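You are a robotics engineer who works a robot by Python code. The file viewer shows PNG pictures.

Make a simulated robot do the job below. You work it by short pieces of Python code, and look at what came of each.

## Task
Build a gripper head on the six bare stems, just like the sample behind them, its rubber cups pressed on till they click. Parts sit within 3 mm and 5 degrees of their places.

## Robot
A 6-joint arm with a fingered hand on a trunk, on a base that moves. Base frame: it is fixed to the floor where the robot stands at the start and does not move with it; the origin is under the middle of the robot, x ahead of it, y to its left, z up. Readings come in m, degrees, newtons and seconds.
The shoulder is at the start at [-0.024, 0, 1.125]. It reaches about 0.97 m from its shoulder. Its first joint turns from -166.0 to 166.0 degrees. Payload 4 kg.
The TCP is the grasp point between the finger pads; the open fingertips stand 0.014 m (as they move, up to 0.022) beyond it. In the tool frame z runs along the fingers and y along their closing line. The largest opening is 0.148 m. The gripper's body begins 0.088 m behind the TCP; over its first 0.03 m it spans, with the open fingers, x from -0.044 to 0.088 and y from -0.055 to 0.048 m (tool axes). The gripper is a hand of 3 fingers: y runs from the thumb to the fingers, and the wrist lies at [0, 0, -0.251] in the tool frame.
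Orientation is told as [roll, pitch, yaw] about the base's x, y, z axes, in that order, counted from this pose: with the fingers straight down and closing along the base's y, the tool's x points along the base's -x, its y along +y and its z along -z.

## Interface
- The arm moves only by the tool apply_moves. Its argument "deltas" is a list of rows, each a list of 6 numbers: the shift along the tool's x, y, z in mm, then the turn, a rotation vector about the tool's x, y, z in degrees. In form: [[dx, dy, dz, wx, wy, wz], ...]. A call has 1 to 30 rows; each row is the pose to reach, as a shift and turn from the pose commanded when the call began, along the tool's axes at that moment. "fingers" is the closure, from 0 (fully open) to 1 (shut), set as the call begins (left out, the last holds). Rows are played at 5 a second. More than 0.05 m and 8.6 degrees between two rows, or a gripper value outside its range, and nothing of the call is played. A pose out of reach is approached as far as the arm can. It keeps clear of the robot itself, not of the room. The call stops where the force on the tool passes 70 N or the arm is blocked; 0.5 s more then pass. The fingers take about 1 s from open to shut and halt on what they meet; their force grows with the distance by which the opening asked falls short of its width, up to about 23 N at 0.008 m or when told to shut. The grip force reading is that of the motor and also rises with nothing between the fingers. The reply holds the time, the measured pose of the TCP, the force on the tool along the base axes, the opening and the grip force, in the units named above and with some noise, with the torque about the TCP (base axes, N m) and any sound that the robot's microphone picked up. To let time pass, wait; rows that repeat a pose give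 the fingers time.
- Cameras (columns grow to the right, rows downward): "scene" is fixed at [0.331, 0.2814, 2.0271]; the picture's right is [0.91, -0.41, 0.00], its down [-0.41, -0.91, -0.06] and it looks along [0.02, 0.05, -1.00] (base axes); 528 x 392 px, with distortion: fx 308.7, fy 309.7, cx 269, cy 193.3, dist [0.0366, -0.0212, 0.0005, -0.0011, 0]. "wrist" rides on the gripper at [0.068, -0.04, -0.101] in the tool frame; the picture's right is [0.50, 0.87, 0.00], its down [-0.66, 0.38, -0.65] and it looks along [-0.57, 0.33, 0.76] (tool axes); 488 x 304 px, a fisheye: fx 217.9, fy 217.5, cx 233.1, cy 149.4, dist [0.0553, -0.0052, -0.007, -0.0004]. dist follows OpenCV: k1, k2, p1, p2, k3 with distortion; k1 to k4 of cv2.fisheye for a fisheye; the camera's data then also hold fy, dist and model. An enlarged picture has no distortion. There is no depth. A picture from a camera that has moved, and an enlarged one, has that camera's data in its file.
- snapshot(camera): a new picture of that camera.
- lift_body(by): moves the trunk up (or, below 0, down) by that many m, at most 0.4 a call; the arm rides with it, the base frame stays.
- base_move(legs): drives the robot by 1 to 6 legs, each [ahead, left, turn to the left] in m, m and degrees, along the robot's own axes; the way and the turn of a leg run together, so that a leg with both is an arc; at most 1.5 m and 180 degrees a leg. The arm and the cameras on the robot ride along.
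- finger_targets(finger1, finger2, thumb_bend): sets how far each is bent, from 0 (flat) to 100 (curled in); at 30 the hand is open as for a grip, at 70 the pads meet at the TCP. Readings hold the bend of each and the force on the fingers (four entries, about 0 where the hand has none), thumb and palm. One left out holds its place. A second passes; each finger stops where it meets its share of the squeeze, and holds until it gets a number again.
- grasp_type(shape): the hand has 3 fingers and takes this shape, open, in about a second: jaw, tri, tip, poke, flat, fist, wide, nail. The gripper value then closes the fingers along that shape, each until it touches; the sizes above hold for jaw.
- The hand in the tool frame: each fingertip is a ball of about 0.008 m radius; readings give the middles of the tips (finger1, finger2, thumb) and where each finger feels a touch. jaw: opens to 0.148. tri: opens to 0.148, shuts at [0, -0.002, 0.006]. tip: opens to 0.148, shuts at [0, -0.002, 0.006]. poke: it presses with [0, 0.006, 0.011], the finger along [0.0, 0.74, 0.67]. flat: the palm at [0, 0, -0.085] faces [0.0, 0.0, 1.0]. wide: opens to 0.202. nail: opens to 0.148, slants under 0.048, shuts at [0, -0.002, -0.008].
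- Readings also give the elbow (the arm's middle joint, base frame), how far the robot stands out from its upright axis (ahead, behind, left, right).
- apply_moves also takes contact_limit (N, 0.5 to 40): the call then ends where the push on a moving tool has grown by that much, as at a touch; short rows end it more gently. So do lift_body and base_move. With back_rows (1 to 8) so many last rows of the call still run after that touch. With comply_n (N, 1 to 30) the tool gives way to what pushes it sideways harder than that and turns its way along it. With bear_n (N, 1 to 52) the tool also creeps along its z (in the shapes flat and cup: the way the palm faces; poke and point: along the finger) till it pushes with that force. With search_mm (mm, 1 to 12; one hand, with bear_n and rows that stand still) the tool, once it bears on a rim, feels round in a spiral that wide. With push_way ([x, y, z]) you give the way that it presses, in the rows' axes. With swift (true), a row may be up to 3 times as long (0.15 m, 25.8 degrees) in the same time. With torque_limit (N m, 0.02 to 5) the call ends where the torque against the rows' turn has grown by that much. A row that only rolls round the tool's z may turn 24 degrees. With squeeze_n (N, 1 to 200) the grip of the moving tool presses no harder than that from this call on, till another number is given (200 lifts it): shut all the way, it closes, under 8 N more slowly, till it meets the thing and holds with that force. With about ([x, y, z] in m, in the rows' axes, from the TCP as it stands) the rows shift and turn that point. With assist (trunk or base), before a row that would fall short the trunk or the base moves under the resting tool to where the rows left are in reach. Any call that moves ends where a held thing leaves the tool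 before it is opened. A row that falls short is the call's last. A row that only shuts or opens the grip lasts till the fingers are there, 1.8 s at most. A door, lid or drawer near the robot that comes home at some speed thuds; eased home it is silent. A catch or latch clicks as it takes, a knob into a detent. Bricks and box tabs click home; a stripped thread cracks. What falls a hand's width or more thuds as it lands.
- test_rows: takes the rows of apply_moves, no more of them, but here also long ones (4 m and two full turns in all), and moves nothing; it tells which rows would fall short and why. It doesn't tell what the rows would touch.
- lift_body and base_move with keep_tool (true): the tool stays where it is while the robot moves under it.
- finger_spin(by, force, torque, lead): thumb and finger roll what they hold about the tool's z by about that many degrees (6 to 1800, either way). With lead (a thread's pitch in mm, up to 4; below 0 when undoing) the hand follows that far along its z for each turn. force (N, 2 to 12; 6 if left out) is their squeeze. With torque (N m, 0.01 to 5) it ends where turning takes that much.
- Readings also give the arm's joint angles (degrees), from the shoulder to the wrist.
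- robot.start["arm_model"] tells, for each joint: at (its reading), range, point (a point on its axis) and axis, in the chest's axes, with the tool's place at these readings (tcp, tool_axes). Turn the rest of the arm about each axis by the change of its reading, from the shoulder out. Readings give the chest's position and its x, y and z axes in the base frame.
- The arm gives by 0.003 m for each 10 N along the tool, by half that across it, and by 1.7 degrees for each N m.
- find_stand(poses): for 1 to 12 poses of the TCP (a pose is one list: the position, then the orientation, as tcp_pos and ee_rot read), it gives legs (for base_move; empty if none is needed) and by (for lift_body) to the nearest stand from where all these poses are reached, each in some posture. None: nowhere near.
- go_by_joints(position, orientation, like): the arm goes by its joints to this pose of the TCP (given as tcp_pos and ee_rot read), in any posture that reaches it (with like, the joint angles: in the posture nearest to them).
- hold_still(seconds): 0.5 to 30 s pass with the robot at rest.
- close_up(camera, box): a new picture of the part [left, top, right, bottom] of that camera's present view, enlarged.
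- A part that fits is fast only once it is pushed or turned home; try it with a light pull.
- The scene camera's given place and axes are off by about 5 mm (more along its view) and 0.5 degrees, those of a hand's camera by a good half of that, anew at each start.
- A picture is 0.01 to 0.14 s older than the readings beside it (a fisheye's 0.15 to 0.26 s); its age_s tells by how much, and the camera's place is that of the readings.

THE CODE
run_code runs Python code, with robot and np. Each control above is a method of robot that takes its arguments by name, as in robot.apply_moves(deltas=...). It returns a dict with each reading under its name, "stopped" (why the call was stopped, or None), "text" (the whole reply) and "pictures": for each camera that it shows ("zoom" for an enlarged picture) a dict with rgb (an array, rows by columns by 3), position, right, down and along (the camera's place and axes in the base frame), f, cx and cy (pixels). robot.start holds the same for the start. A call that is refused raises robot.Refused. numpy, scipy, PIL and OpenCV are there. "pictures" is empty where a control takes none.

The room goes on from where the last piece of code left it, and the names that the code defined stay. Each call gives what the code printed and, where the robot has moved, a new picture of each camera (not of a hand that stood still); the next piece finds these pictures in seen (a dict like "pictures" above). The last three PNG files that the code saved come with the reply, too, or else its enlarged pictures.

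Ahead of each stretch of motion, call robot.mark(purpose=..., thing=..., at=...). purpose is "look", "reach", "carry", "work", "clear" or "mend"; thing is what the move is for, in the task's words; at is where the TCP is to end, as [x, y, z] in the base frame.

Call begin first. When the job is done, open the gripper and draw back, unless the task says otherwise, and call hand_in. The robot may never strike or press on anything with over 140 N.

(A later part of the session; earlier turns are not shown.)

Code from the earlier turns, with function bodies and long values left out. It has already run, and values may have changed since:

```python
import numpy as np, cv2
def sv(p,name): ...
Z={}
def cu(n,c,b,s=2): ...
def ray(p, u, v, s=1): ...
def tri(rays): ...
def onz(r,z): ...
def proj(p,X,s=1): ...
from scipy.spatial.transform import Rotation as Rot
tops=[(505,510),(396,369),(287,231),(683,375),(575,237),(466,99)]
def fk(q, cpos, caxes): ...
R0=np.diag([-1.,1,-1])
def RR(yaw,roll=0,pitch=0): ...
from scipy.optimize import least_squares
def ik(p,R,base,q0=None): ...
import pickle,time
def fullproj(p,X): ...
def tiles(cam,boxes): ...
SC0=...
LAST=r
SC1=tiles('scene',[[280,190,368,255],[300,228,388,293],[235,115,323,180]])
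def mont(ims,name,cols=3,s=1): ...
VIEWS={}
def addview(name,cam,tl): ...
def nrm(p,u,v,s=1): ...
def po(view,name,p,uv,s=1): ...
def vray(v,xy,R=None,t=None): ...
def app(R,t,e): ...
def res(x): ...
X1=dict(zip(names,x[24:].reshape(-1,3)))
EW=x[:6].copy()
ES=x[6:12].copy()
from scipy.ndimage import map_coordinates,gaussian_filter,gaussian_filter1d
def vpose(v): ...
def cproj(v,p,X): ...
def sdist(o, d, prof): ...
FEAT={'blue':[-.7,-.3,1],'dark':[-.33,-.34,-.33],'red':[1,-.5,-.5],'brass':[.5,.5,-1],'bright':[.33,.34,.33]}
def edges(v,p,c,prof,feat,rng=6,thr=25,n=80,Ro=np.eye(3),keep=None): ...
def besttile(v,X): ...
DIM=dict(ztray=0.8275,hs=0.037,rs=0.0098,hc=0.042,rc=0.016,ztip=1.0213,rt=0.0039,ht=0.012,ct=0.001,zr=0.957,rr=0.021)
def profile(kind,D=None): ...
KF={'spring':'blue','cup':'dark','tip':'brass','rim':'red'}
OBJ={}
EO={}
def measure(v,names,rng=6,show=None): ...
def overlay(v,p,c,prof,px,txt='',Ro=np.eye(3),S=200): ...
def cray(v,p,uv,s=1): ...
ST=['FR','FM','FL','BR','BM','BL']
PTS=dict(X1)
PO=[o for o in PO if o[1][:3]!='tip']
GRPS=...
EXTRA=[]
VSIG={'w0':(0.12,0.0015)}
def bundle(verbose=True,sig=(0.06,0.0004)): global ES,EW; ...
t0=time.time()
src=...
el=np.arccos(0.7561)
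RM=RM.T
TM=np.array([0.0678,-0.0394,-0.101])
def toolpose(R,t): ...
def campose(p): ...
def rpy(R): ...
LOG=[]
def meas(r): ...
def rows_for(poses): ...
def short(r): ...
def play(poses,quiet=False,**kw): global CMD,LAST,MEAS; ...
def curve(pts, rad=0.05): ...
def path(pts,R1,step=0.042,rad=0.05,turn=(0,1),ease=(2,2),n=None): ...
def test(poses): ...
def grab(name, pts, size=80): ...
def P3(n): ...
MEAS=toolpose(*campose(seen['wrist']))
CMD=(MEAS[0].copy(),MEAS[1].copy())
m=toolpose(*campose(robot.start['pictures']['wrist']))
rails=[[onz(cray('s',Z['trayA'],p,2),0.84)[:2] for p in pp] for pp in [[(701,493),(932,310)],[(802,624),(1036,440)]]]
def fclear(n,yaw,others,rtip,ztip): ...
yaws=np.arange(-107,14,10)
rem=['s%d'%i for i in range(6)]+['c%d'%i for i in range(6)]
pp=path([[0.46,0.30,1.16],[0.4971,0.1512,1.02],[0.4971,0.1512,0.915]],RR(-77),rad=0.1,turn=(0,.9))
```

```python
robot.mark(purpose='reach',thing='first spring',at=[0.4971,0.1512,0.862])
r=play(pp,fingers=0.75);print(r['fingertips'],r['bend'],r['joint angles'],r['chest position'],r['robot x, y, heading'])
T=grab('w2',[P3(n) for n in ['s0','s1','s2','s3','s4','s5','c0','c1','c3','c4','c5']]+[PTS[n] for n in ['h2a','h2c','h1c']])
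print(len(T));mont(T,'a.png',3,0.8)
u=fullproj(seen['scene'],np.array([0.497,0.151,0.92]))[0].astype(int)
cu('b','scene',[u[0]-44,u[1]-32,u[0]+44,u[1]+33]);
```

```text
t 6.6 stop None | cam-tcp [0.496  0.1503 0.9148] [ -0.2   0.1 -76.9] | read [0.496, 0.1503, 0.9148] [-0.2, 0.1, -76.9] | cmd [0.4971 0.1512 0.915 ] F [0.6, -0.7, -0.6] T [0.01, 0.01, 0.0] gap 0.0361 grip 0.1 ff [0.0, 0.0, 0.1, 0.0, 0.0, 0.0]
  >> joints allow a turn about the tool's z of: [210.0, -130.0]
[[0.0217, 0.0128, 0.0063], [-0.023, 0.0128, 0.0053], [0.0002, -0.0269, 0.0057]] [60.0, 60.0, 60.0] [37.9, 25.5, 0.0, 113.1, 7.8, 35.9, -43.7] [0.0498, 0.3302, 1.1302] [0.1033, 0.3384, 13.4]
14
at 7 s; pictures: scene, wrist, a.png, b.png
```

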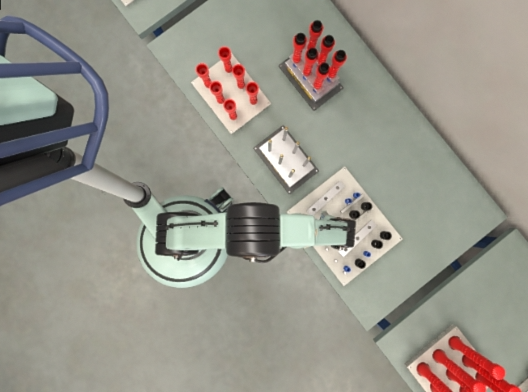

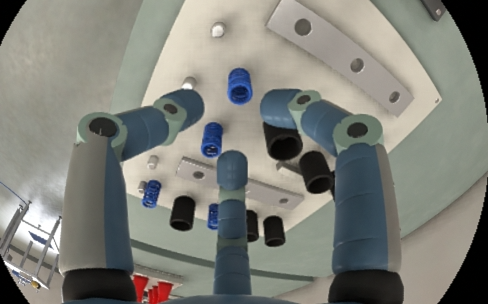

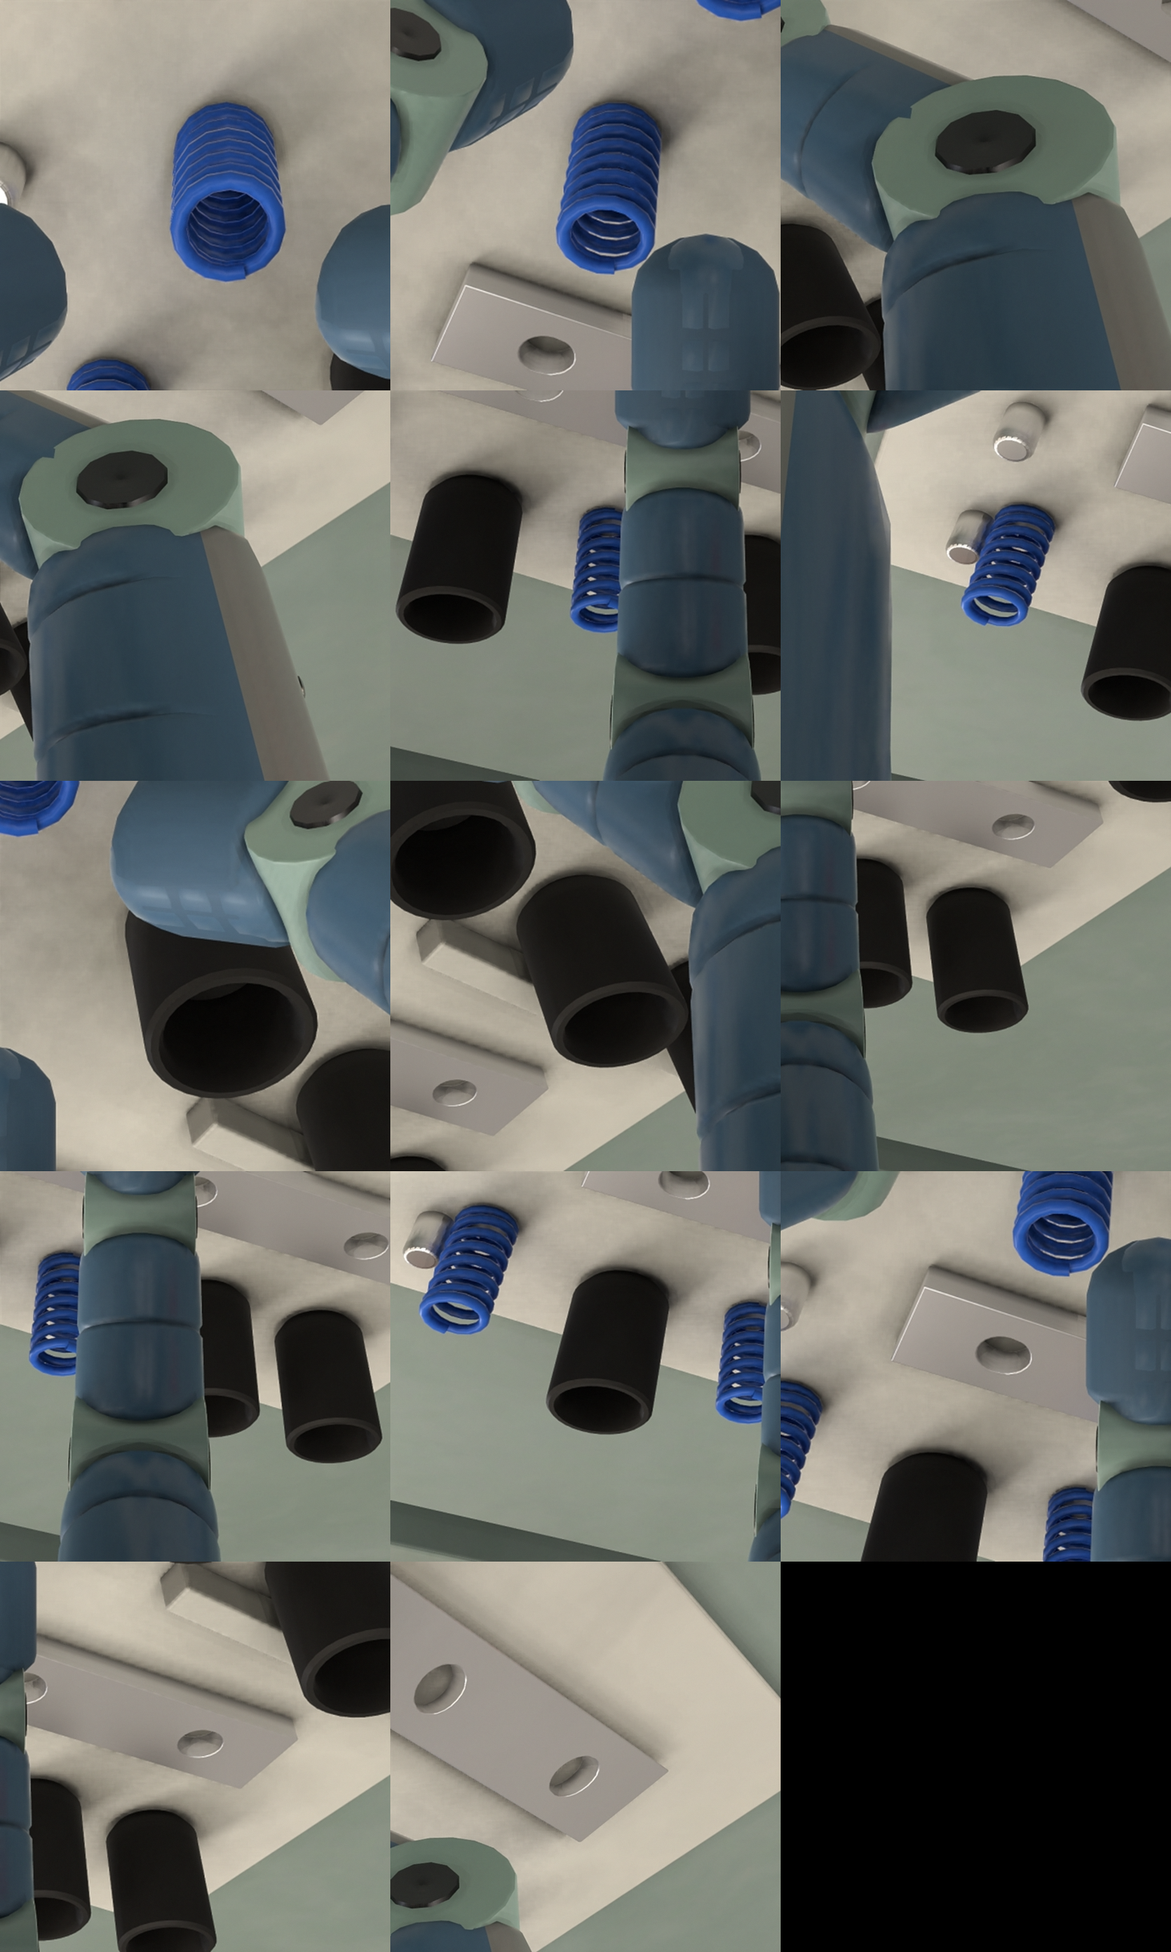

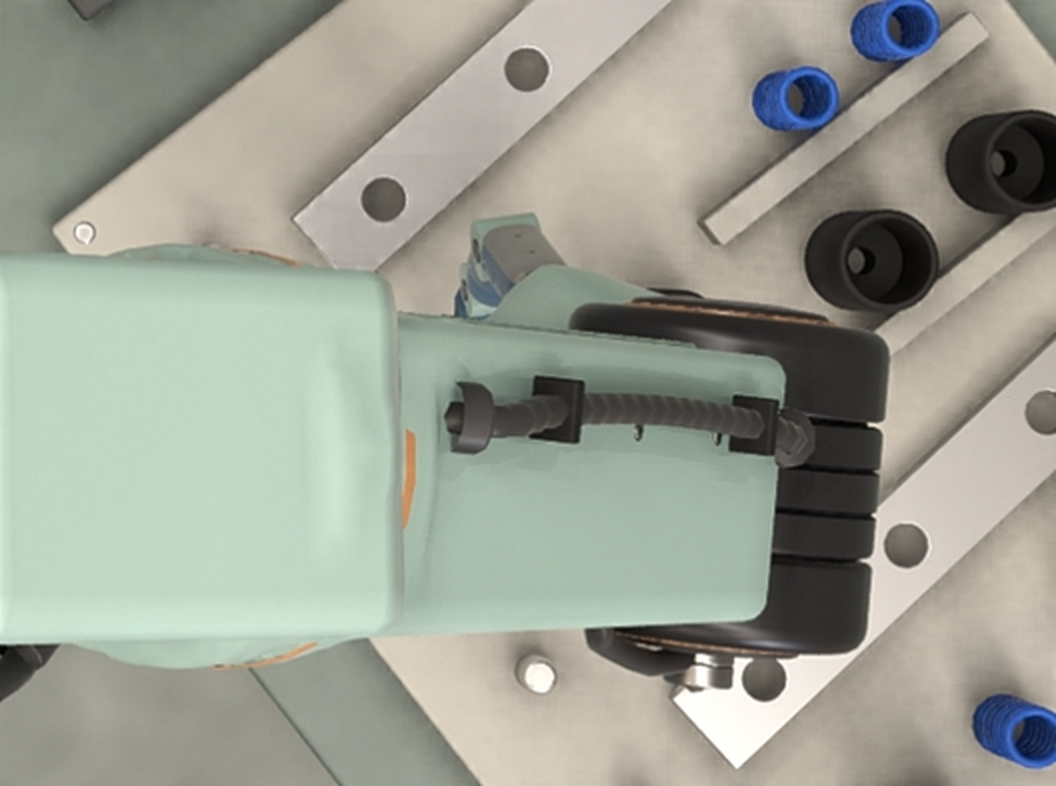

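```python
print(list(r['pictures'].keys()))
m=toolpose(VIEWS['w2']['R'],VIEWS['w2']['t']);print(m[0],rpy(m[1]))
def meas(r):
    s=robot.snapshot(camera='wrist');p,R=toolpose(*campose(s['pictures']['wrist']));LOG.append((p,R,np.array(r['tcp_pos']),np.array(r['ee_rot'])));return p,R
for k in range(2): 
    MEAS=meas(LAST);print(MEAS[0],rpy(MEAS[1]))
L=['s0','s1','s5','c1','c3','c5']
measure('w2',L,rng=30,show='a.png')
FT=tiles('wrist',[[160,75,240,155],[250,70,330,150],[192,130,272,210],[65,90,145,170],[320,90,400,170]])
mont(FT,'b.png',3)
```

```text
[]
[0.4968 0.1509 0.9142] [ -0.1091   0.0188 -77.0105]
[0.4968 0.1509 0.9142] [ -0.1091   0.0188 -77.0105]
[0.4968 0.1509 0.9142] [ -0.1091   0.0188 -77.0105]
at 7 s; pictures: a.png, b.png
```

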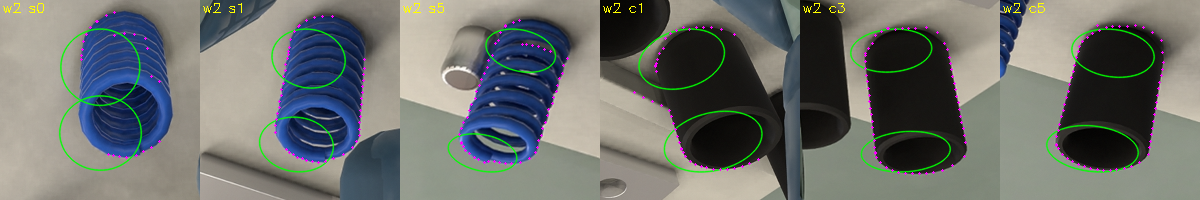

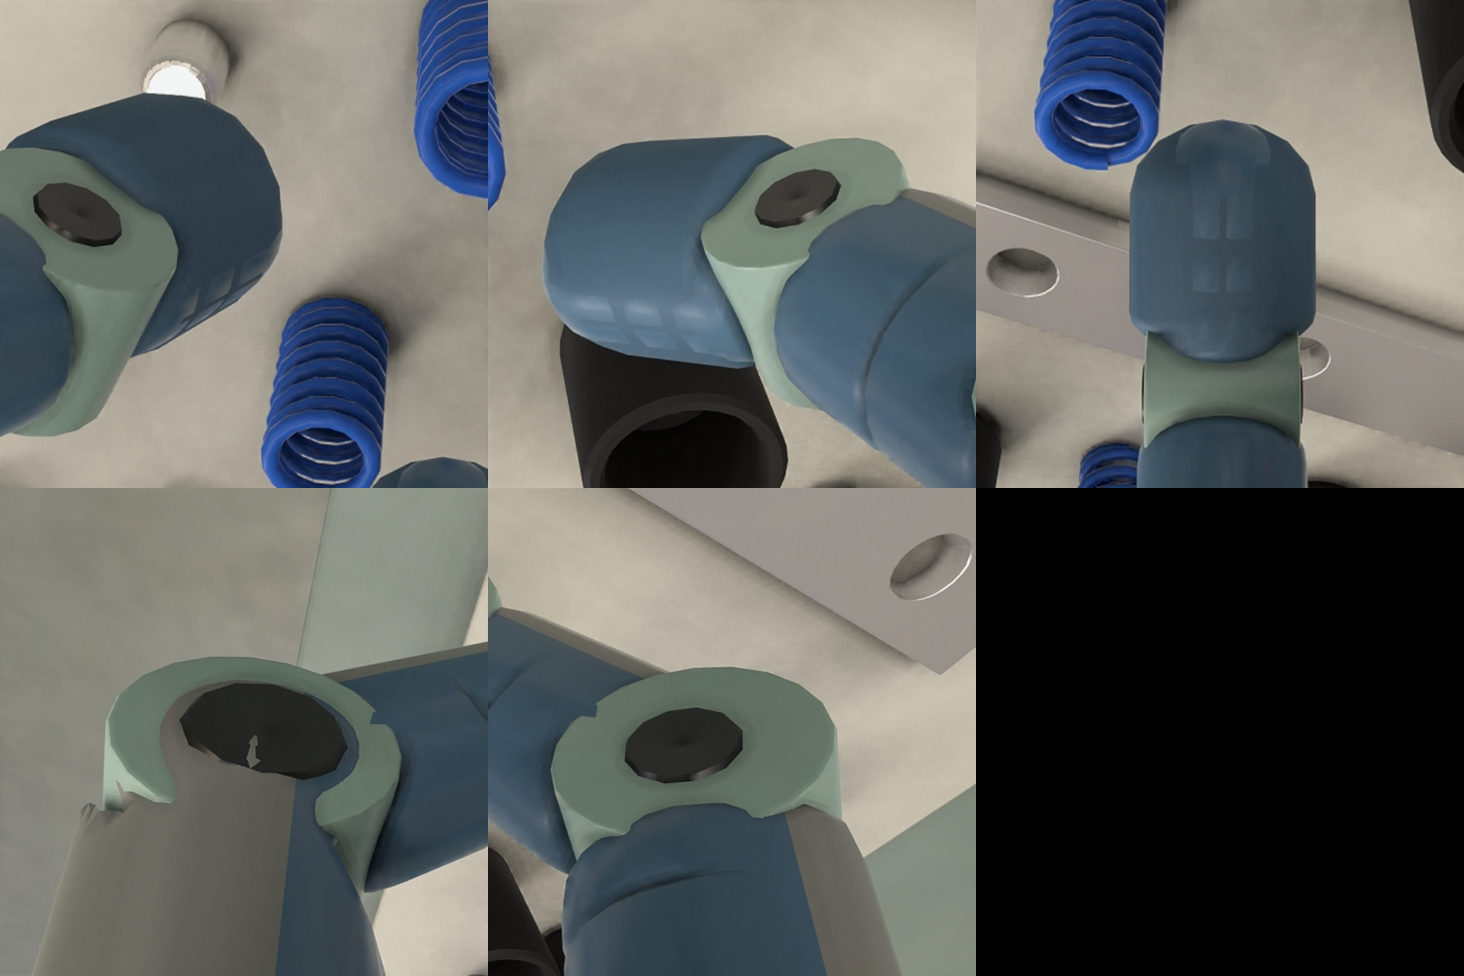

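```python
def fitview(v,names,rngs=(40,20,8,4),dof=3):
    for rng in rngs:
        measure(v,names,rng=rng)
        ks=[n for n in names if (v,n) in EO]
        Rb,tb=app(VIEWS[v]['R'],VIEWS[v]['t'],EW)
        def f(e):
            R,t=app(Rb,tb,e)
            return np.concatenate([sdist(t-np.r_[OBJ[n][1],0],np.c_[EO[(v,n)],np.ones(len(EO[(v,n)]))]@R.T,profile(OBJ[n][0])) for n in ks]+[e[:3]*1.0,e[3:]*0.05])/0.0003
        s=least_squares(f,VIEWS[v].get('e',np.zeros(6)),loss='cauchy',f_scale=max(1,rng/6),x_scale=0.001);VIEWS[v]['e']=s.x
    print(v,np.degrees(s.x[:3]).round(2),'base shift mm',(Rb@s.x[3:]*1000).round(2),'med',np.median(np.abs(s.fun)).round(2))
L=['s0','s1','s5','c1','c3','c5']
fitview('w2',L)
# hole centres in this view
T=VIEWS['w2']['tiles']
po('w2','h2a',T[11],((1003-781)/.8,(1353-1171)/.8));po('w2','h2c',T[12],(200/.8,(1744-1562)/.8));po('w2','h1c',T[13],((574-390.4)/.8,(1776-1562)/.8));po('w2','h1b',T[13],((440-390.4)/.8,(1689-1562)/.8))
VSIG['w0']=(0.3,0.006)
bundle()
measure('w2',L,rng=4,show='a.png')
for n in OBJ: print(n,OBJ[n][1])
```

```text
w2 [ 0.31 -0.21 -0.33] base shift mm [ 0.43 -6.71 -0.39] med 0.61
cost 97.9 3196
EW [ 0.1015  0.0336 -0.1729] [0.3858 3.1218 3.0686] sd [0.07 0.17 0.19] [0.9 1.8 2. ]
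ES [0.36   0.4017 0.2874] [ 0.2691 -5.313   1.1203]
w0 [-0.14 -0.    0.08] [1.75 0.34 0.62]
w1 [-0.02  0.02  0.07] [ 0.05 -0.01  0.03]
w2 [ 0.03 -0.02 -0.08] [-0.05  0.07  0.02]
{'ztray': 0.8321, 'hs': 0.0342, 'rs': 0.0095, 'hc': 0.0402, 'rc': 0.0158, 'ztip': 1.0238, 'rt': 0.0036, 'ht': 0.0115, 'ct': 0.0015, 'zr': 0.9564, 'rr': 0.0222}
bad {}
s0 [0.5003 0.1548]
s1 [0.5206 0.096 ]
s2 [0.6343 0.1985]
s3 [0.6728 0.2051]
s4 [ 0.6117 -0.0103]
s5 [ 0.5194 -0.0283]
c0 [0.5628 0.1478]
c1 [0.6324 0.1426]
c2 [0.6875 0.1516]
c3 [0.7047 0.023 ]
c4 [0.6607 0.0078]
c5 [ 0.5717 -0.0305]
r0 [0.3727 0.6864]
r1 [0.3548 0.7646]
r2 [0.3369 0.8427]
r3 [0.4707 0.7088]
r4 [0.4527 0.7868]
r5 [0.4346 0.8649]
FR [0.47   0.3767]
FM [0.456  0.4374]
FL [0.4422 0.4978]
BR [0.5365 0.392 ]
BM [0.5226 0.4525]
BL [0.5086 0.513 ]
at 7 s; pictures: a.png
```

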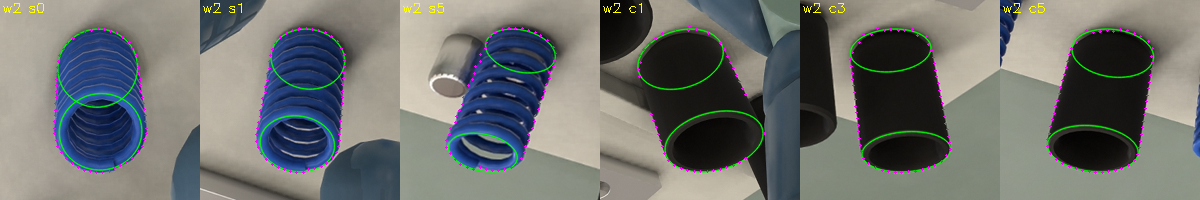

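```python
def camtool():
    return app(RM,TM,EW)
def tproj(p,X):
    R,t=camtool();c=(np.atleast_2d(X)-t)@R
    return np.stack([p['cx']+p['f']*c[:,0]/c[:,2],p['cy']+p['f']*c[:,1]/c[:,2]],-1)
def tray_(p,uv):
    R,t=camtool();d=R@np.r_[nrm(p,*uv),1];return t,d/np.linalg.norm(d)
def balls(p,tips,rad=0.008):
    im=p['rgb'].copy();R,t=camtool()
    for c in tips:
        c=np.array(c);d=c-t;d/=np.linalg.norm(d);a=np.cross(d,[0,0,1]);a/=np.linalg.norm(a);b=np.cross(d,a)
        an=np.linspace(0,2*np.pi,50);q=tproj(p,c+rad*(np.outer(np.cos(an),a)+np.outer(np.sin(an),b)))
        cv2.polylines(im,[np.round(q*16).astype(np.int32)],False,(0,255,0),1,cv2.LINE_AA,4)
    return im
print(camtool()[1])
mont([balls(p,LAST['fingertips']) for p in FT[:3]],'a.png',3)
for nm,p,uv,dr,nn in [('f1 distal',FT[1],(797-488,195),(0.866,.5),(0.5,-.866)),('f1 mid',FT[4],(684-488,741-488),(0.866,.5),(0.5,-.866)),('f1 mid outer',FT[4],(836-488,725-488),(0.866,.5),(0.5,-.866)),('th distal',FT[0],(77,210),(0,-1),(1,0)),('th mid',FT[3],(263,728-488),(0,-1),(1,0)),('th mid outer',FT[3],(106,722-488),(0,-1),(1,0))]:
    o,d=tray_(p,uv);n3=np.r_[nn,0];k=(0.0105-o@n3)/(d@n3);X=o+k*d;print(nm,'r',X[:2]@dr,'z',X[2])
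```

```text
[ 0.0642 -0.0369 -0.1007]
f1 distal r 0.04263813610959151 z -0.01565682207089915
f1 mid r 0.054291876548529905 z -0.046427589488405266
f1 mid outer r 0.06198734638980454 z -0.05006817815163952
th distal r 0.03733503212700093 z -0.019590877106023183
th mid r 0.05620987530052467 z -0.04660079482010858
th mid outer r 0.06339089494996966 z -0.05124479664730651
at 7 s; pictures: a.png
```

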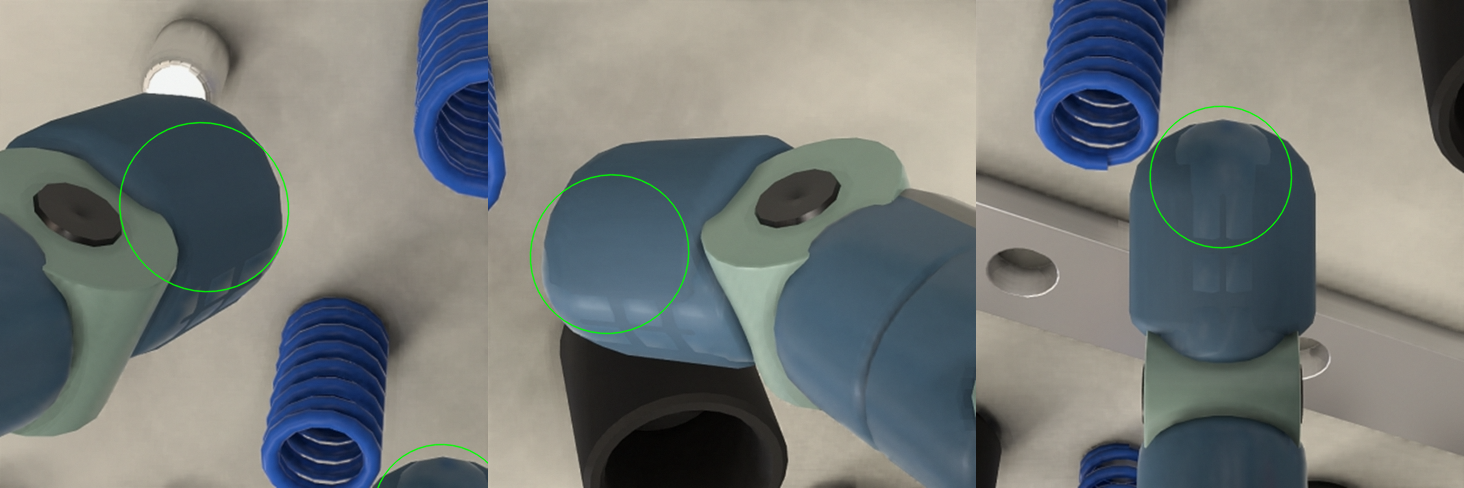

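```python
def play(poses,quiet=False,**kw):
    global CMD,MEAS,LAST,WANT
    r=robot.apply_moves(deltas=rows_for(poses),**kw);LAST=r;MEAS=meas(r);WANT=poses[-1]
    CMD=(MEAS[0].copy(),MEAS[1].copy())
    if not quiet: short(r)
    return r
def short(r):
    p,R=MEAS
    print('t',r['time_s'],'stop',r['stopped'],'| tcp',p,rpy(R).round(2),'err mm',((p-WANT[0])*1000).round(1),'F',r['ft_force'],'T',r['wrist_torque'],'gap',r['finger_gap'],'grip',r['grip_force'],'ff',r['finger forces'])
    std=('time_s','tcp_pos','ee_rot','ft_force','wrist_torque','finger_gap','grip_force','shape','bend','finger forces','fingertips','joint angles','elbow','trunk travel','robot x','stands out','chest','joints allow')
    ex=[l for l in r['text'].split('\n') if not l.startswith(std)]
    if ex: print('  >>',' / '.join(ex))
CMD=(MEAS[0].copy(),MEAS[1].copy())
zg=DIM['ztray']+DIM['hs']-0.011+0.006
xy=OBJ['s0'][1]
robot.mark(purpose='reach',thing='first spring',at=[float(xy[0]),float(xy[1]),float(zg)])
r=play(path([[*xy,0.885],[*xy,zg]],RR(-77),step=0.022,rad=0.015,ease=(1,2)))
g=grab('w3',[P3('s0')]);fitview('w3',['s0'],rngs=(15,6))
measure('w3',['s0'],show='a.png');sv(g[0],'b.png')
```

```text
t 7.7 stop None | tcp [0.5011 0.1557 0.8619] [ -0.23   0.02 -76.92] err mm [0.8 0.9 0.6] F [0.6, 0.3, -0.3] T [-0.05, 0.0, -0.04] gap 0.0361 grip 0.2 ff [0.1, 0.1, 0.1, 0.0, 0.0, 0.0]
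w3 [-0. -0. -0.] base shift mm [ 0.3  -2.28 -0.43] med 0.18
at 8 s; pictures: scene, wrist, a.png, b.png
```

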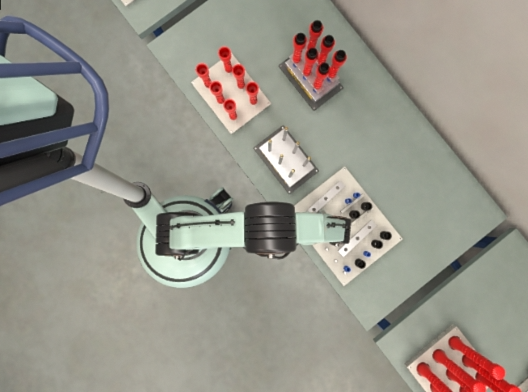

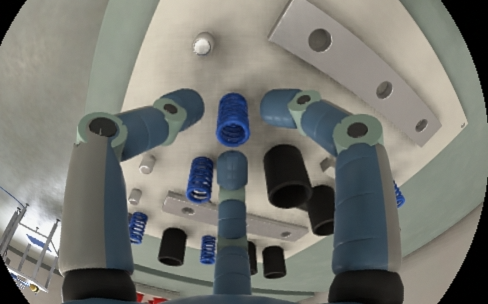

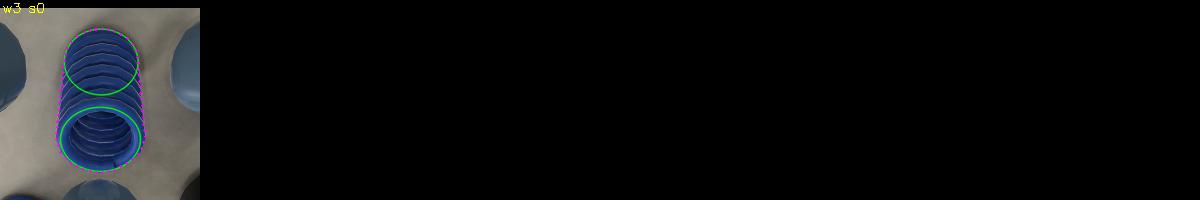

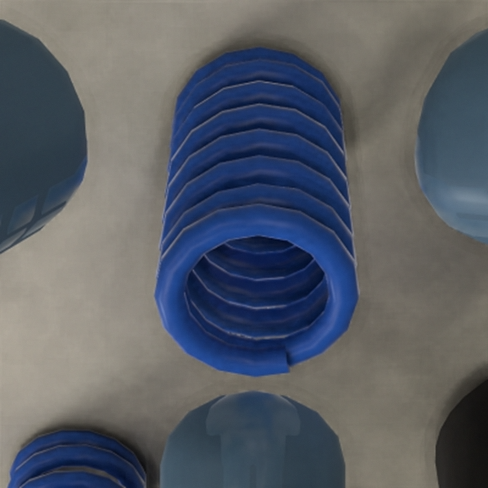

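```python
print(LAST['text'])
for p,R,a,b in LOG: print(p,rpy(R).round(2),a,b)
s=robot.snapshot(camera='wrist');print({k:v for k,v in s.items() if k!='pictures'});p=s['pictures']['wrist'];print(p['position'],p['age_s'])
p=seen['wrist'];print(p['position'],p['age_s'],toolpose(*campose(p))[0])
print(VIEWS['w3']['t'],VIEWS['w3']['tiles'][0]['age_s'],VIEWS['w2']['tiles'][0]['age_s'])
print(fk(LAST['joint angles'],np.array(LAST['chest position']),LAST['chest axes'])[0])
# new tile now, against the earlier one
g2=grab('w3b',[P3('s0'),P3('s1'),P3('c0'),P3('c5')]);fitview('w3b',['s0','s1','c0','c5'],rngs=(20,8,4));measure('w3b',['s0','s1','c0','c5'],rng=4,show='a.png')
```

```text
time_s: 7.7
tcp_pos: [0.4997, 0.155, 0.8611]
ee_rot: [-0.2, 0.1, -76.8]
ft_force: [0.6, 0.3, -0.3]
wrist_torque: [-0.05, 0.0, -0.04]
finger_gap: 0.0361
grip_force: 0.2
shape: jaw
bend: [60.0, 60.0, 60.0]
finger forces: [0.1, 0.1, 0.1, 0.0, 0.0, 0.0]
fingertips: [[0.0227, 0.0121, 0.0061], [-0.023, 0.0128, 0.0053], [0.0002, -0.0269, 0.0057]]
joint angles: [36.8, 32.0, 0.0, 113.0, 9.0, 29.3, -44.2]
elbow: [0.3245, 0.2545, 1.3959]
joints allow a turn about the tool's z of: [210.0, -120.0]
trunk travel left (down, up): [-0.275, 0.042]
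robot x, y, heading: [0.1033, 0.3384, 13.4]
stands out: [0.406, 0.278, 0.355, 0.337]
chest position: [0.0499, 0.3302, 1.1302]
chest axes: [[0.9648, 0.2272, -0.1322], [-0.2292, 0.9734, 0.0], [0.1287, 0.0303, 0.9912]]
[0.4968 0.1509 0.9142] [ -0.11   0.02 -77.01] [0.496  0.1503 0.9148] [ -0.2   0.1 -76.9]
[0.4968 0.1509 0.9142] [ -0.11   0.02 -77.01] [0.496  0.1503 0.9148] [ -0.2   0.1 -76.9]
[0.5011 0.1557 0.8619] [ -0.23   0.02 -76.92] [0.4997 0.155  0.8611] [ -0.2   0.1 -76.8]
{'stopped': None, 'text': 'taken', 'taken': ''}
[0.4478 0.2129 0.9631] 0.188
[0.4478 0.2129 0.9631] 0.188 [0.5011 0.1557 0.8619]
[0.4478 0.2129 0.9631] 0.188 0.202
[0.5014 0.1531 0.8626]
w3b [ 0.06  0.   -0.1 ] base shift mm [ 0.2  -2.08  0.1 ] med 0.39
at 8 s; pictures: a.png
```

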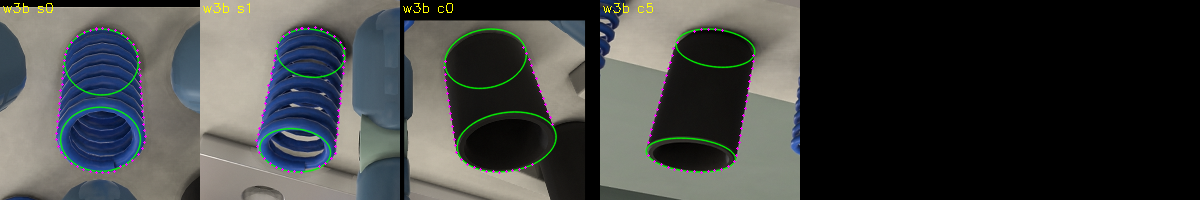

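```python
print(fk([37.9,25.5,0.0,113.1,7.8,35.9,-43.7],np.array(LAST['chest position']),LAST['chest axes'])[0])
def truetool(v):
    R,t=vpose(v);Rc,tc=camtool();Rt=R@Rc.T;return t-Rt@tc,Rt
for v in ('w2','w3b'): print(v,truetool(v)[0],rpy(truetool(v)[1]))
CMD=(np.r_[xy,zg],RR(-77))
def play(poses,quiet=False,**kw):
    global CMD,MEAS,LAST,WANT
    r=robot.apply_moves(deltas=rows_for(poses),**kw);LAST=r;a=meas(r);WANT=poses[-1]
    e=r['ee_rot'];Rr=RR(e[2],e[0],e[1])
    MEAS=((a[0]+np.array(r['tcp_pos']))/2,Rot.from_matrix([a[1],Rr]).mean().as_matrix())
    if r['stopped'] or 'bear_n' in kw or 'comply_n' in kw: CMD=(MEAS[0].copy(),MEAS[1].copy())
    else: CMD=(np.array(poses[-1][0],float),poses[-1][1].copy())
    if not quiet: short(r)
    return r
r=play([CMD],fingers=1.0,squeeze_n=10);print(r['fingertips'],r['bend'])
g=grab('w4',[P3('s0')]);sv(g[0],'b.png')
```

```text
[0.4972 0.1503 0.9151]
w2 [0.4968 0.1508 0.9142] [ -0.1829   0.0096 -76.9635]
w3b [0.5012 0.1537 0.8619] [ -0.3135   0.0456 -76.8432]
t 9.0 stop None | tcp [0.5005 0.1552 0.8617] [ -0.2    0.05 -76.86] err mm [0.2 0.5 0.5] F [-0.1, -0.6, -0.6] T [-0.02, 0.01, 0.0] gap 0.014 grip 9.6 ff [7.5, 8.5, 0.0, 0.0, 7.7, 0.0]
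  >> mean force: [-0.3, -0.01, 0.13] / touch: [[0.0077, 0.0064, 0.0056], [-0.0095, 0.0043, 0.0056], [-0.0009, -0.0074, 0.0061]]
[[0.0128, 0.0075, 0.0053], [-0.0139, 0.0076, 0.0058], [-0.0005, -0.0139, 0.0048]] [66.0, 66.0, 67.0]
at 9 s; pictures: scene, wrist, b.png
```

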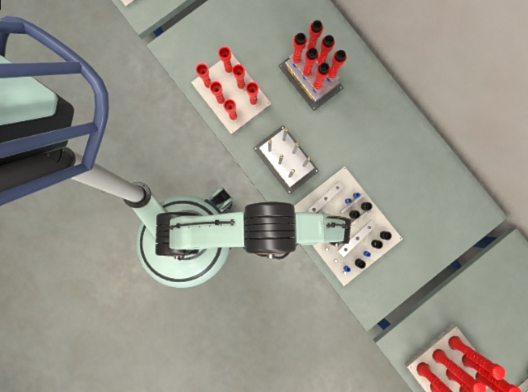

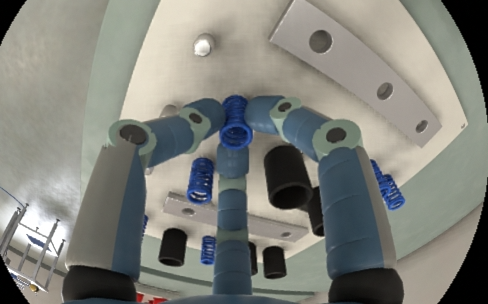

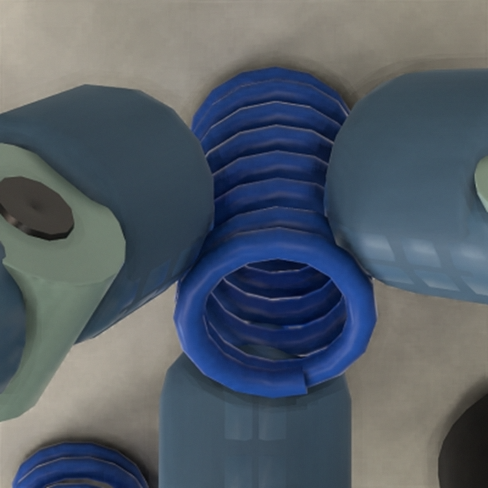

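```python
src=r'''
def handview(name,tl):
    VIEWS.pop(name,None);addview(name,'hand',tl);VIEWS[name]['R']=RM.copy();VIEWS[name]['t']=TM.copy()
FLIP=np.diag([-1.,1,-1])  # object frame (z up) in tool frame
def hrot(t): return Rot.from_rotvec([t[0],t[1],0]).as_matrix()@FLIP
def hprof(kind):
    pr=profile(kind) if kind!='sleeve' else SLEEVE;zt=pr[-1][0];return [(z-zt,r) for z,r in pr]
def notfinger(p,e,nn):
    q=(e+nn*7).round().astype(int);H,W=p['rgb'].shape[:2]
    c=p['rgb'][np.clip(q[1]-1,0,H-3):np.clip(q[1]-1,0,H-3)+3,np.clip(q[0]-1,0,W-3):np.clip(q[0]-1,0,W-3)+3].reshape(-1,3).mean(0)
    return c[2]-c[0]<8
def fitheld(tl,kind,x0,show='h.png',rngs=(20,8,4),sig=(0.002,0.002,0.003,0.1,0.1),feat=None,thr=25):
    # x: top centre in tool frame (3), tilt about tool x,y (2)
    handview('hand',tl);pr=hprof(kind);x=np.array(x0,float);R,t=vpose('hand')
    for rng in rngs:
        E=[];PX=[]
        for p in tl:
            top=cproj('hand',p,x[:3])[0]
            keep=lambda p,e,nn:(kind!='cup' and e[1]>top[1]-5) or notfinger(p,e,nn) or (kind=='cup' and e[1]>top[1])
            e,px=edges('hand',p,x[:3],pr,feat or KF[kind],rng=rng,n=160,Ro=hrot(x[3:]),keep=keep,thr=thr);E.append(e);PX.append(px)
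        E=np.concatenate(E);D=np.c_[E,np.ones(len(E))]@R.T
        def f(y):
            Ro=hrot(y[3:]);return np.r_[sdist((t-y[:3])@Ro,D@Ro,pr)/0.0003,(y-x0)/sig]
        s=least_squares(f,x,loss='cauchy',f_scale=max(1,rng/6),x_scale=0.001);x=s.x
    bot=x[:3]+hrot(x[3:])[:,2]*pr[0][0]
    print(kind,'top',(x[:3]*1000).round(2),'bottom',(bot*1000).round(2),'tilt',np.degrees(x[3:]).round(2),'n',len(E),'med',np.median(np.abs(s.fun)).round(2))
    if show: mont([overlay('hand',p,x[:3],pr,px,Ro=hrot(x[3:]),S=400) for p,px in zip(tl,PX)],show,len(tl))
    return x,bot
'''
exec(src);open('lib4.py','w').write(src)
fitheld(VIEWS['w3']['tiles'],'spring',[0,0,-0.0045,0,0],show='a.png')
fitheld(VIEWS['w4']['tiles'],'spring',[0,0,-0.0045,0,0],show='b.png')
```

```text
spring top [ 1.21 -0.62 -4.46] bottom [ 1.5  -0.63 28.72] tilt [0.01 0.49] n 157 med 0.17
spring top [ 0.89  1.6  -5.14] bottom [ 1.32  1.49 28.05] tilt [0.19 0.75] n 91 med 0.21
at 9 s; pictures: a.png, b.png
```

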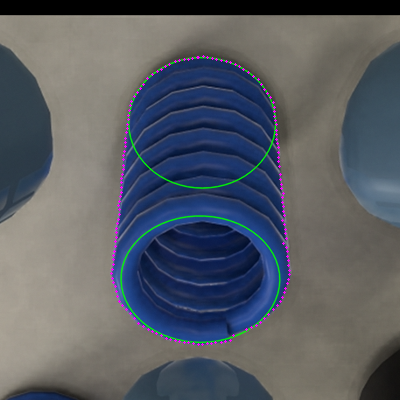

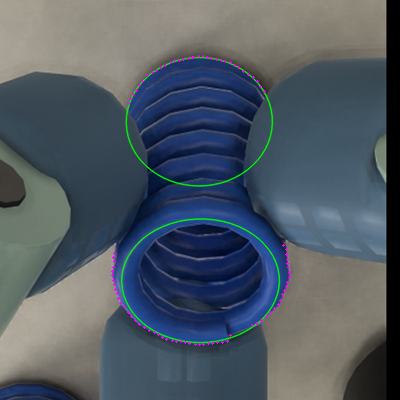

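```python
HELD=np.array([0.0012,0.0015,0.029])
def tcp_for(P,R,h): return np.array(P)-R@h
Rt=RR(-77);tg=tcp_for([*OBJ['FR'][1],DIM['ztip']+0.010],Rt,HELD)
robot.mark(purpose='carry',thing='first spring onto the front right stem',at=[float(tg[0]),float(tg[1]),0.95])
r=play(path([[*CMD[0][:2],1.075],[*tg[:2],1.085],tg],Rt,rad=0.11))
def fkpose(r): return fk(r['joint angles'],np.array(r['chest position']),r['chest axes'])
print('fk',fkpose(r)[0])
T=grab('w5',[tg+Rt@[0,0,0.02]]+[P3(n) for n in ST]);print(len(T));mont(T,'a.png',3)
```

```text
t 11.9 stop None | tcp [0.4676 0.3747 1.0646] [  0.05  -0.11 -77.05] err mm [-1.2 -0.5  1.8] F [0.2, 0.6, 1.1] T [0.01, -0.03, -0.02] gap 0.0146 grip 10.1 ff [8.6, 10.5, 0.1, 0.0, 8.6, 0.0]
  >> touch: [[0.008, 0.0058, 0.0048], [-0.009, 0.0051, 0.0048], [-0.0011, -0.0075, 0.005]]
fk [0.4679 0.3742 1.0645]
6
at 12 s; pictures: scene, wrist, a.png
```

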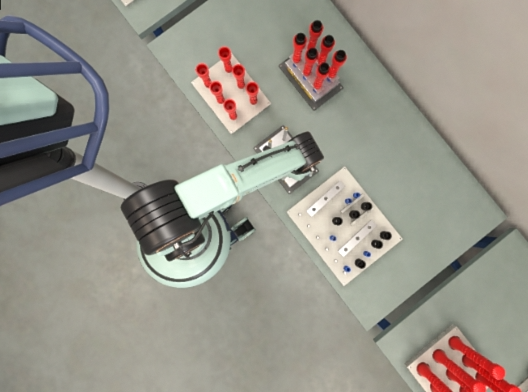

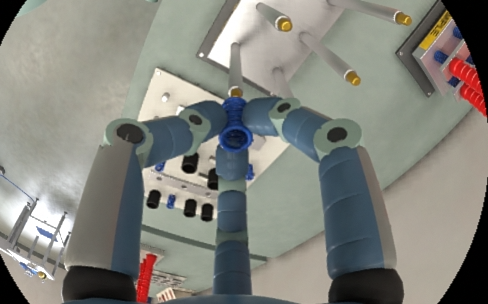

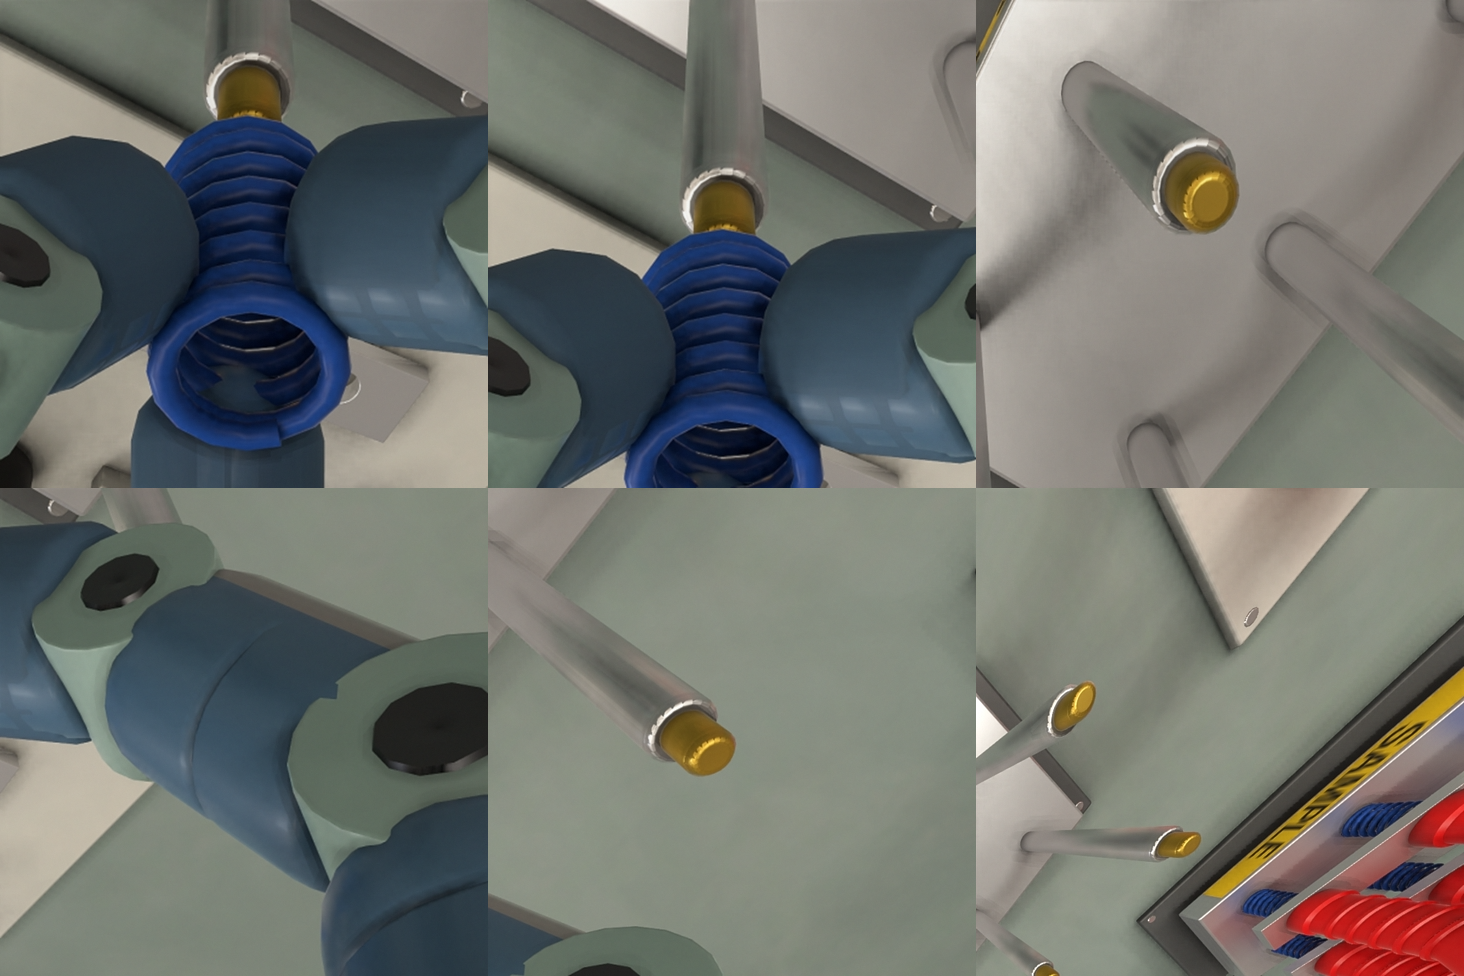

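```python
fitview('w5',['FR','FM','BM','BL'],rngs=(25,10,4));measure('w5',['FR','FM','BM','BL'],rng=4,show='a.png')
for k in [k for k in EO if k[0]=='w3']: EO.pop(k)
bundle(sig=(0.1,0.0008))
for n in OBJ: print(n,OBJ[n][1])
x,bot=fitheld(VIEWS['w5']['tiles'][:1],'spring',[0.001,0.0015,-0.005,0,0],show='b.png')
p,R=truetool('w5');print('true',p,rpy(R),'bottom',p+R@bot,'top',p+R@x[:3],'stem',OBJ['FR'][1],DIM['ztip'])
```

```text
w5 [-0.   -0.   -0.24] base shift mm [ 1.01  0.42 -0.61] med 0.35
cost 124.2 3635
EW [ 0.079   0.0915 -0.2542] [0.5471 2.8526 2.5953] sd [0.07 0.13 0.15] [0.8 1.8 2. ]
ES [0.4302 0.3432 0.2141] [ 0.693  -4.4206  2.5361]
w0 [-0.12  0.01  0.13] [2.44 1.1  1.63]
w1 [-0.05  0.07  0.16] [0.16 0.02 0.01]
w2 [ 0.07 -0.06 -0.08] [ 0.43 -0.26 -0.65]
w3b [ 0.03 -0.   -0.03] [-0.98  0.87  0.51]
w5 [-0.03  0.01 -0.1 ] [ 0.38 -0.44  0.28]
{'ztray': 0.8328, 'hs': 0.0342, 'rs': 0.0095, 'hc': 0.0402, 'rc': 0.0158, 'ztip': 1.0247, 'rt': 0.0037, 'ht': 0.0116, 'ct': 0.0018, 'zr': 0.9579, 'rr': 0.0222}
bad {}
s0 [0.4998 0.1562]
s1 [0.5201 0.0976]
s2 [0.6334 0.1999]
s3 [0.6718 0.2066]
s4 [ 0.6111 -0.0084]
s5 [ 0.5191 -0.0265]
c0 [0.5621 0.1491]
c1 [0.6315 0.1442]
c2 [0.6865 0.1533]
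c3 [0.7038 0.0249]
c4 [0.6599 0.0097]
c5 [ 0.5713 -0.0286]
r0 [0.3717 0.6862]
r1 [0.3537 0.7643]
r2 [0.3358 0.8423]
r3 [0.4694 0.7087]
r4 [0.4514 0.7866]
r5 [0.4334 0.8646]
FR [0.4691 0.3774]
FM [0.4552 0.4377]
FL [0.4413 0.4981]
BR [0.5355 0.3926]
BM [0.5216 0.453 ]
BL [0.5077 0.5134]
spring top [ 1.29  1.51 -7.75] bottom [ 1.68  1.26 25.5 ] tilt [0.43 0.69] n 87 med 0.22
true [0.4675 0.3756 1.064 ] [  0.0596  -0.1722 -77.0155] bottom [0.4684 0.3774 1.0385] top [0.4686 0.3772 1.0718] stem [0.4691 0.3774] 1.024677623982623
at 12 s; pictures: a.png, b.png
```

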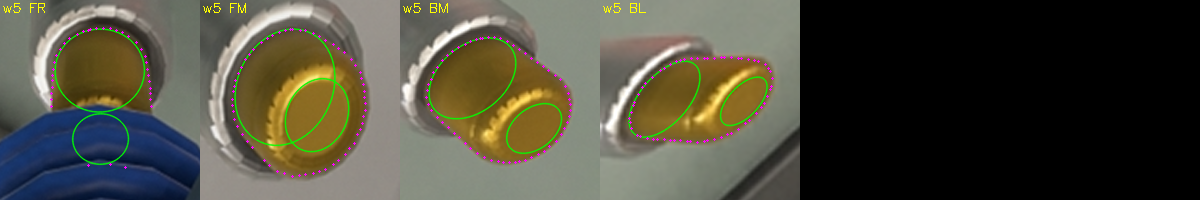

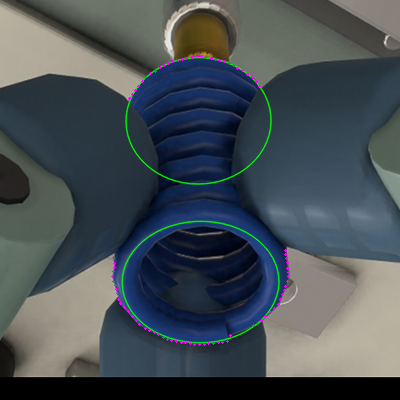

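```python
def setcmd(p,R=None):
    global CMD
    CMD=(np.array(p,float),CMD[1] if R is None else R)
setcmd(p)
d=np.r_[OBJ['FR'][1]-(p+R@bot)[:2],0];q=p+d
r=play([(q+[0,0,-k],CMD[1]) for k in (0.008,0.02,0.034)],contact_limit=4)
if not r['stopped']:
    r=play(path([[*q[:2],0.951]],CMD[1],step=0.022,ease=(1,2)))
    print('fk',fkpose(r)[0])
T=grab('w6',[CMD[0]+[0,0,-0.01]],120);sv(T[0],'a.png')
```

```text
t 13.7 stop None | tcp [0.4682 0.3737 1.0295] [ -0.03   0.03 -76.99] err mm [-0.  -1.8 -0.6] F [0.4, -0.6, 0.1] T [-0.01, 0.01, 0.0] gap 0.0146 grip 10.2 ff [8.9, 10.6, 0.0, 0.1, 8.7, 0.1]
  >> touch: [[0.0083, 0.0054, 0.0055], [-0.0087, 0.0052, 0.0049], [-0.002, -0.0073, 0.0053]]
t 15.0 stop None | tcp [0.468  0.3748 0.9499] [ -0.05   0.03 -76.99] err mm [-0.2 -0.7 -1.1] F [-0.6, 1.0, 0.5] T [-0.02, -0.03, 0.01] gap 0.014 grip 10.4 ff [8.6, 10.5, 0.1, 0.0, 8.1, 0.0]
  >> touch: [[0.0083, 0.0061, 0.0052], [-0.0104, 0.005, 0.0047], [-0.002, -0.0062, 0.006]]
fk [0.4691 0.3742 0.9503]
at 15 s; pictures: scene, wrist, a.png
```

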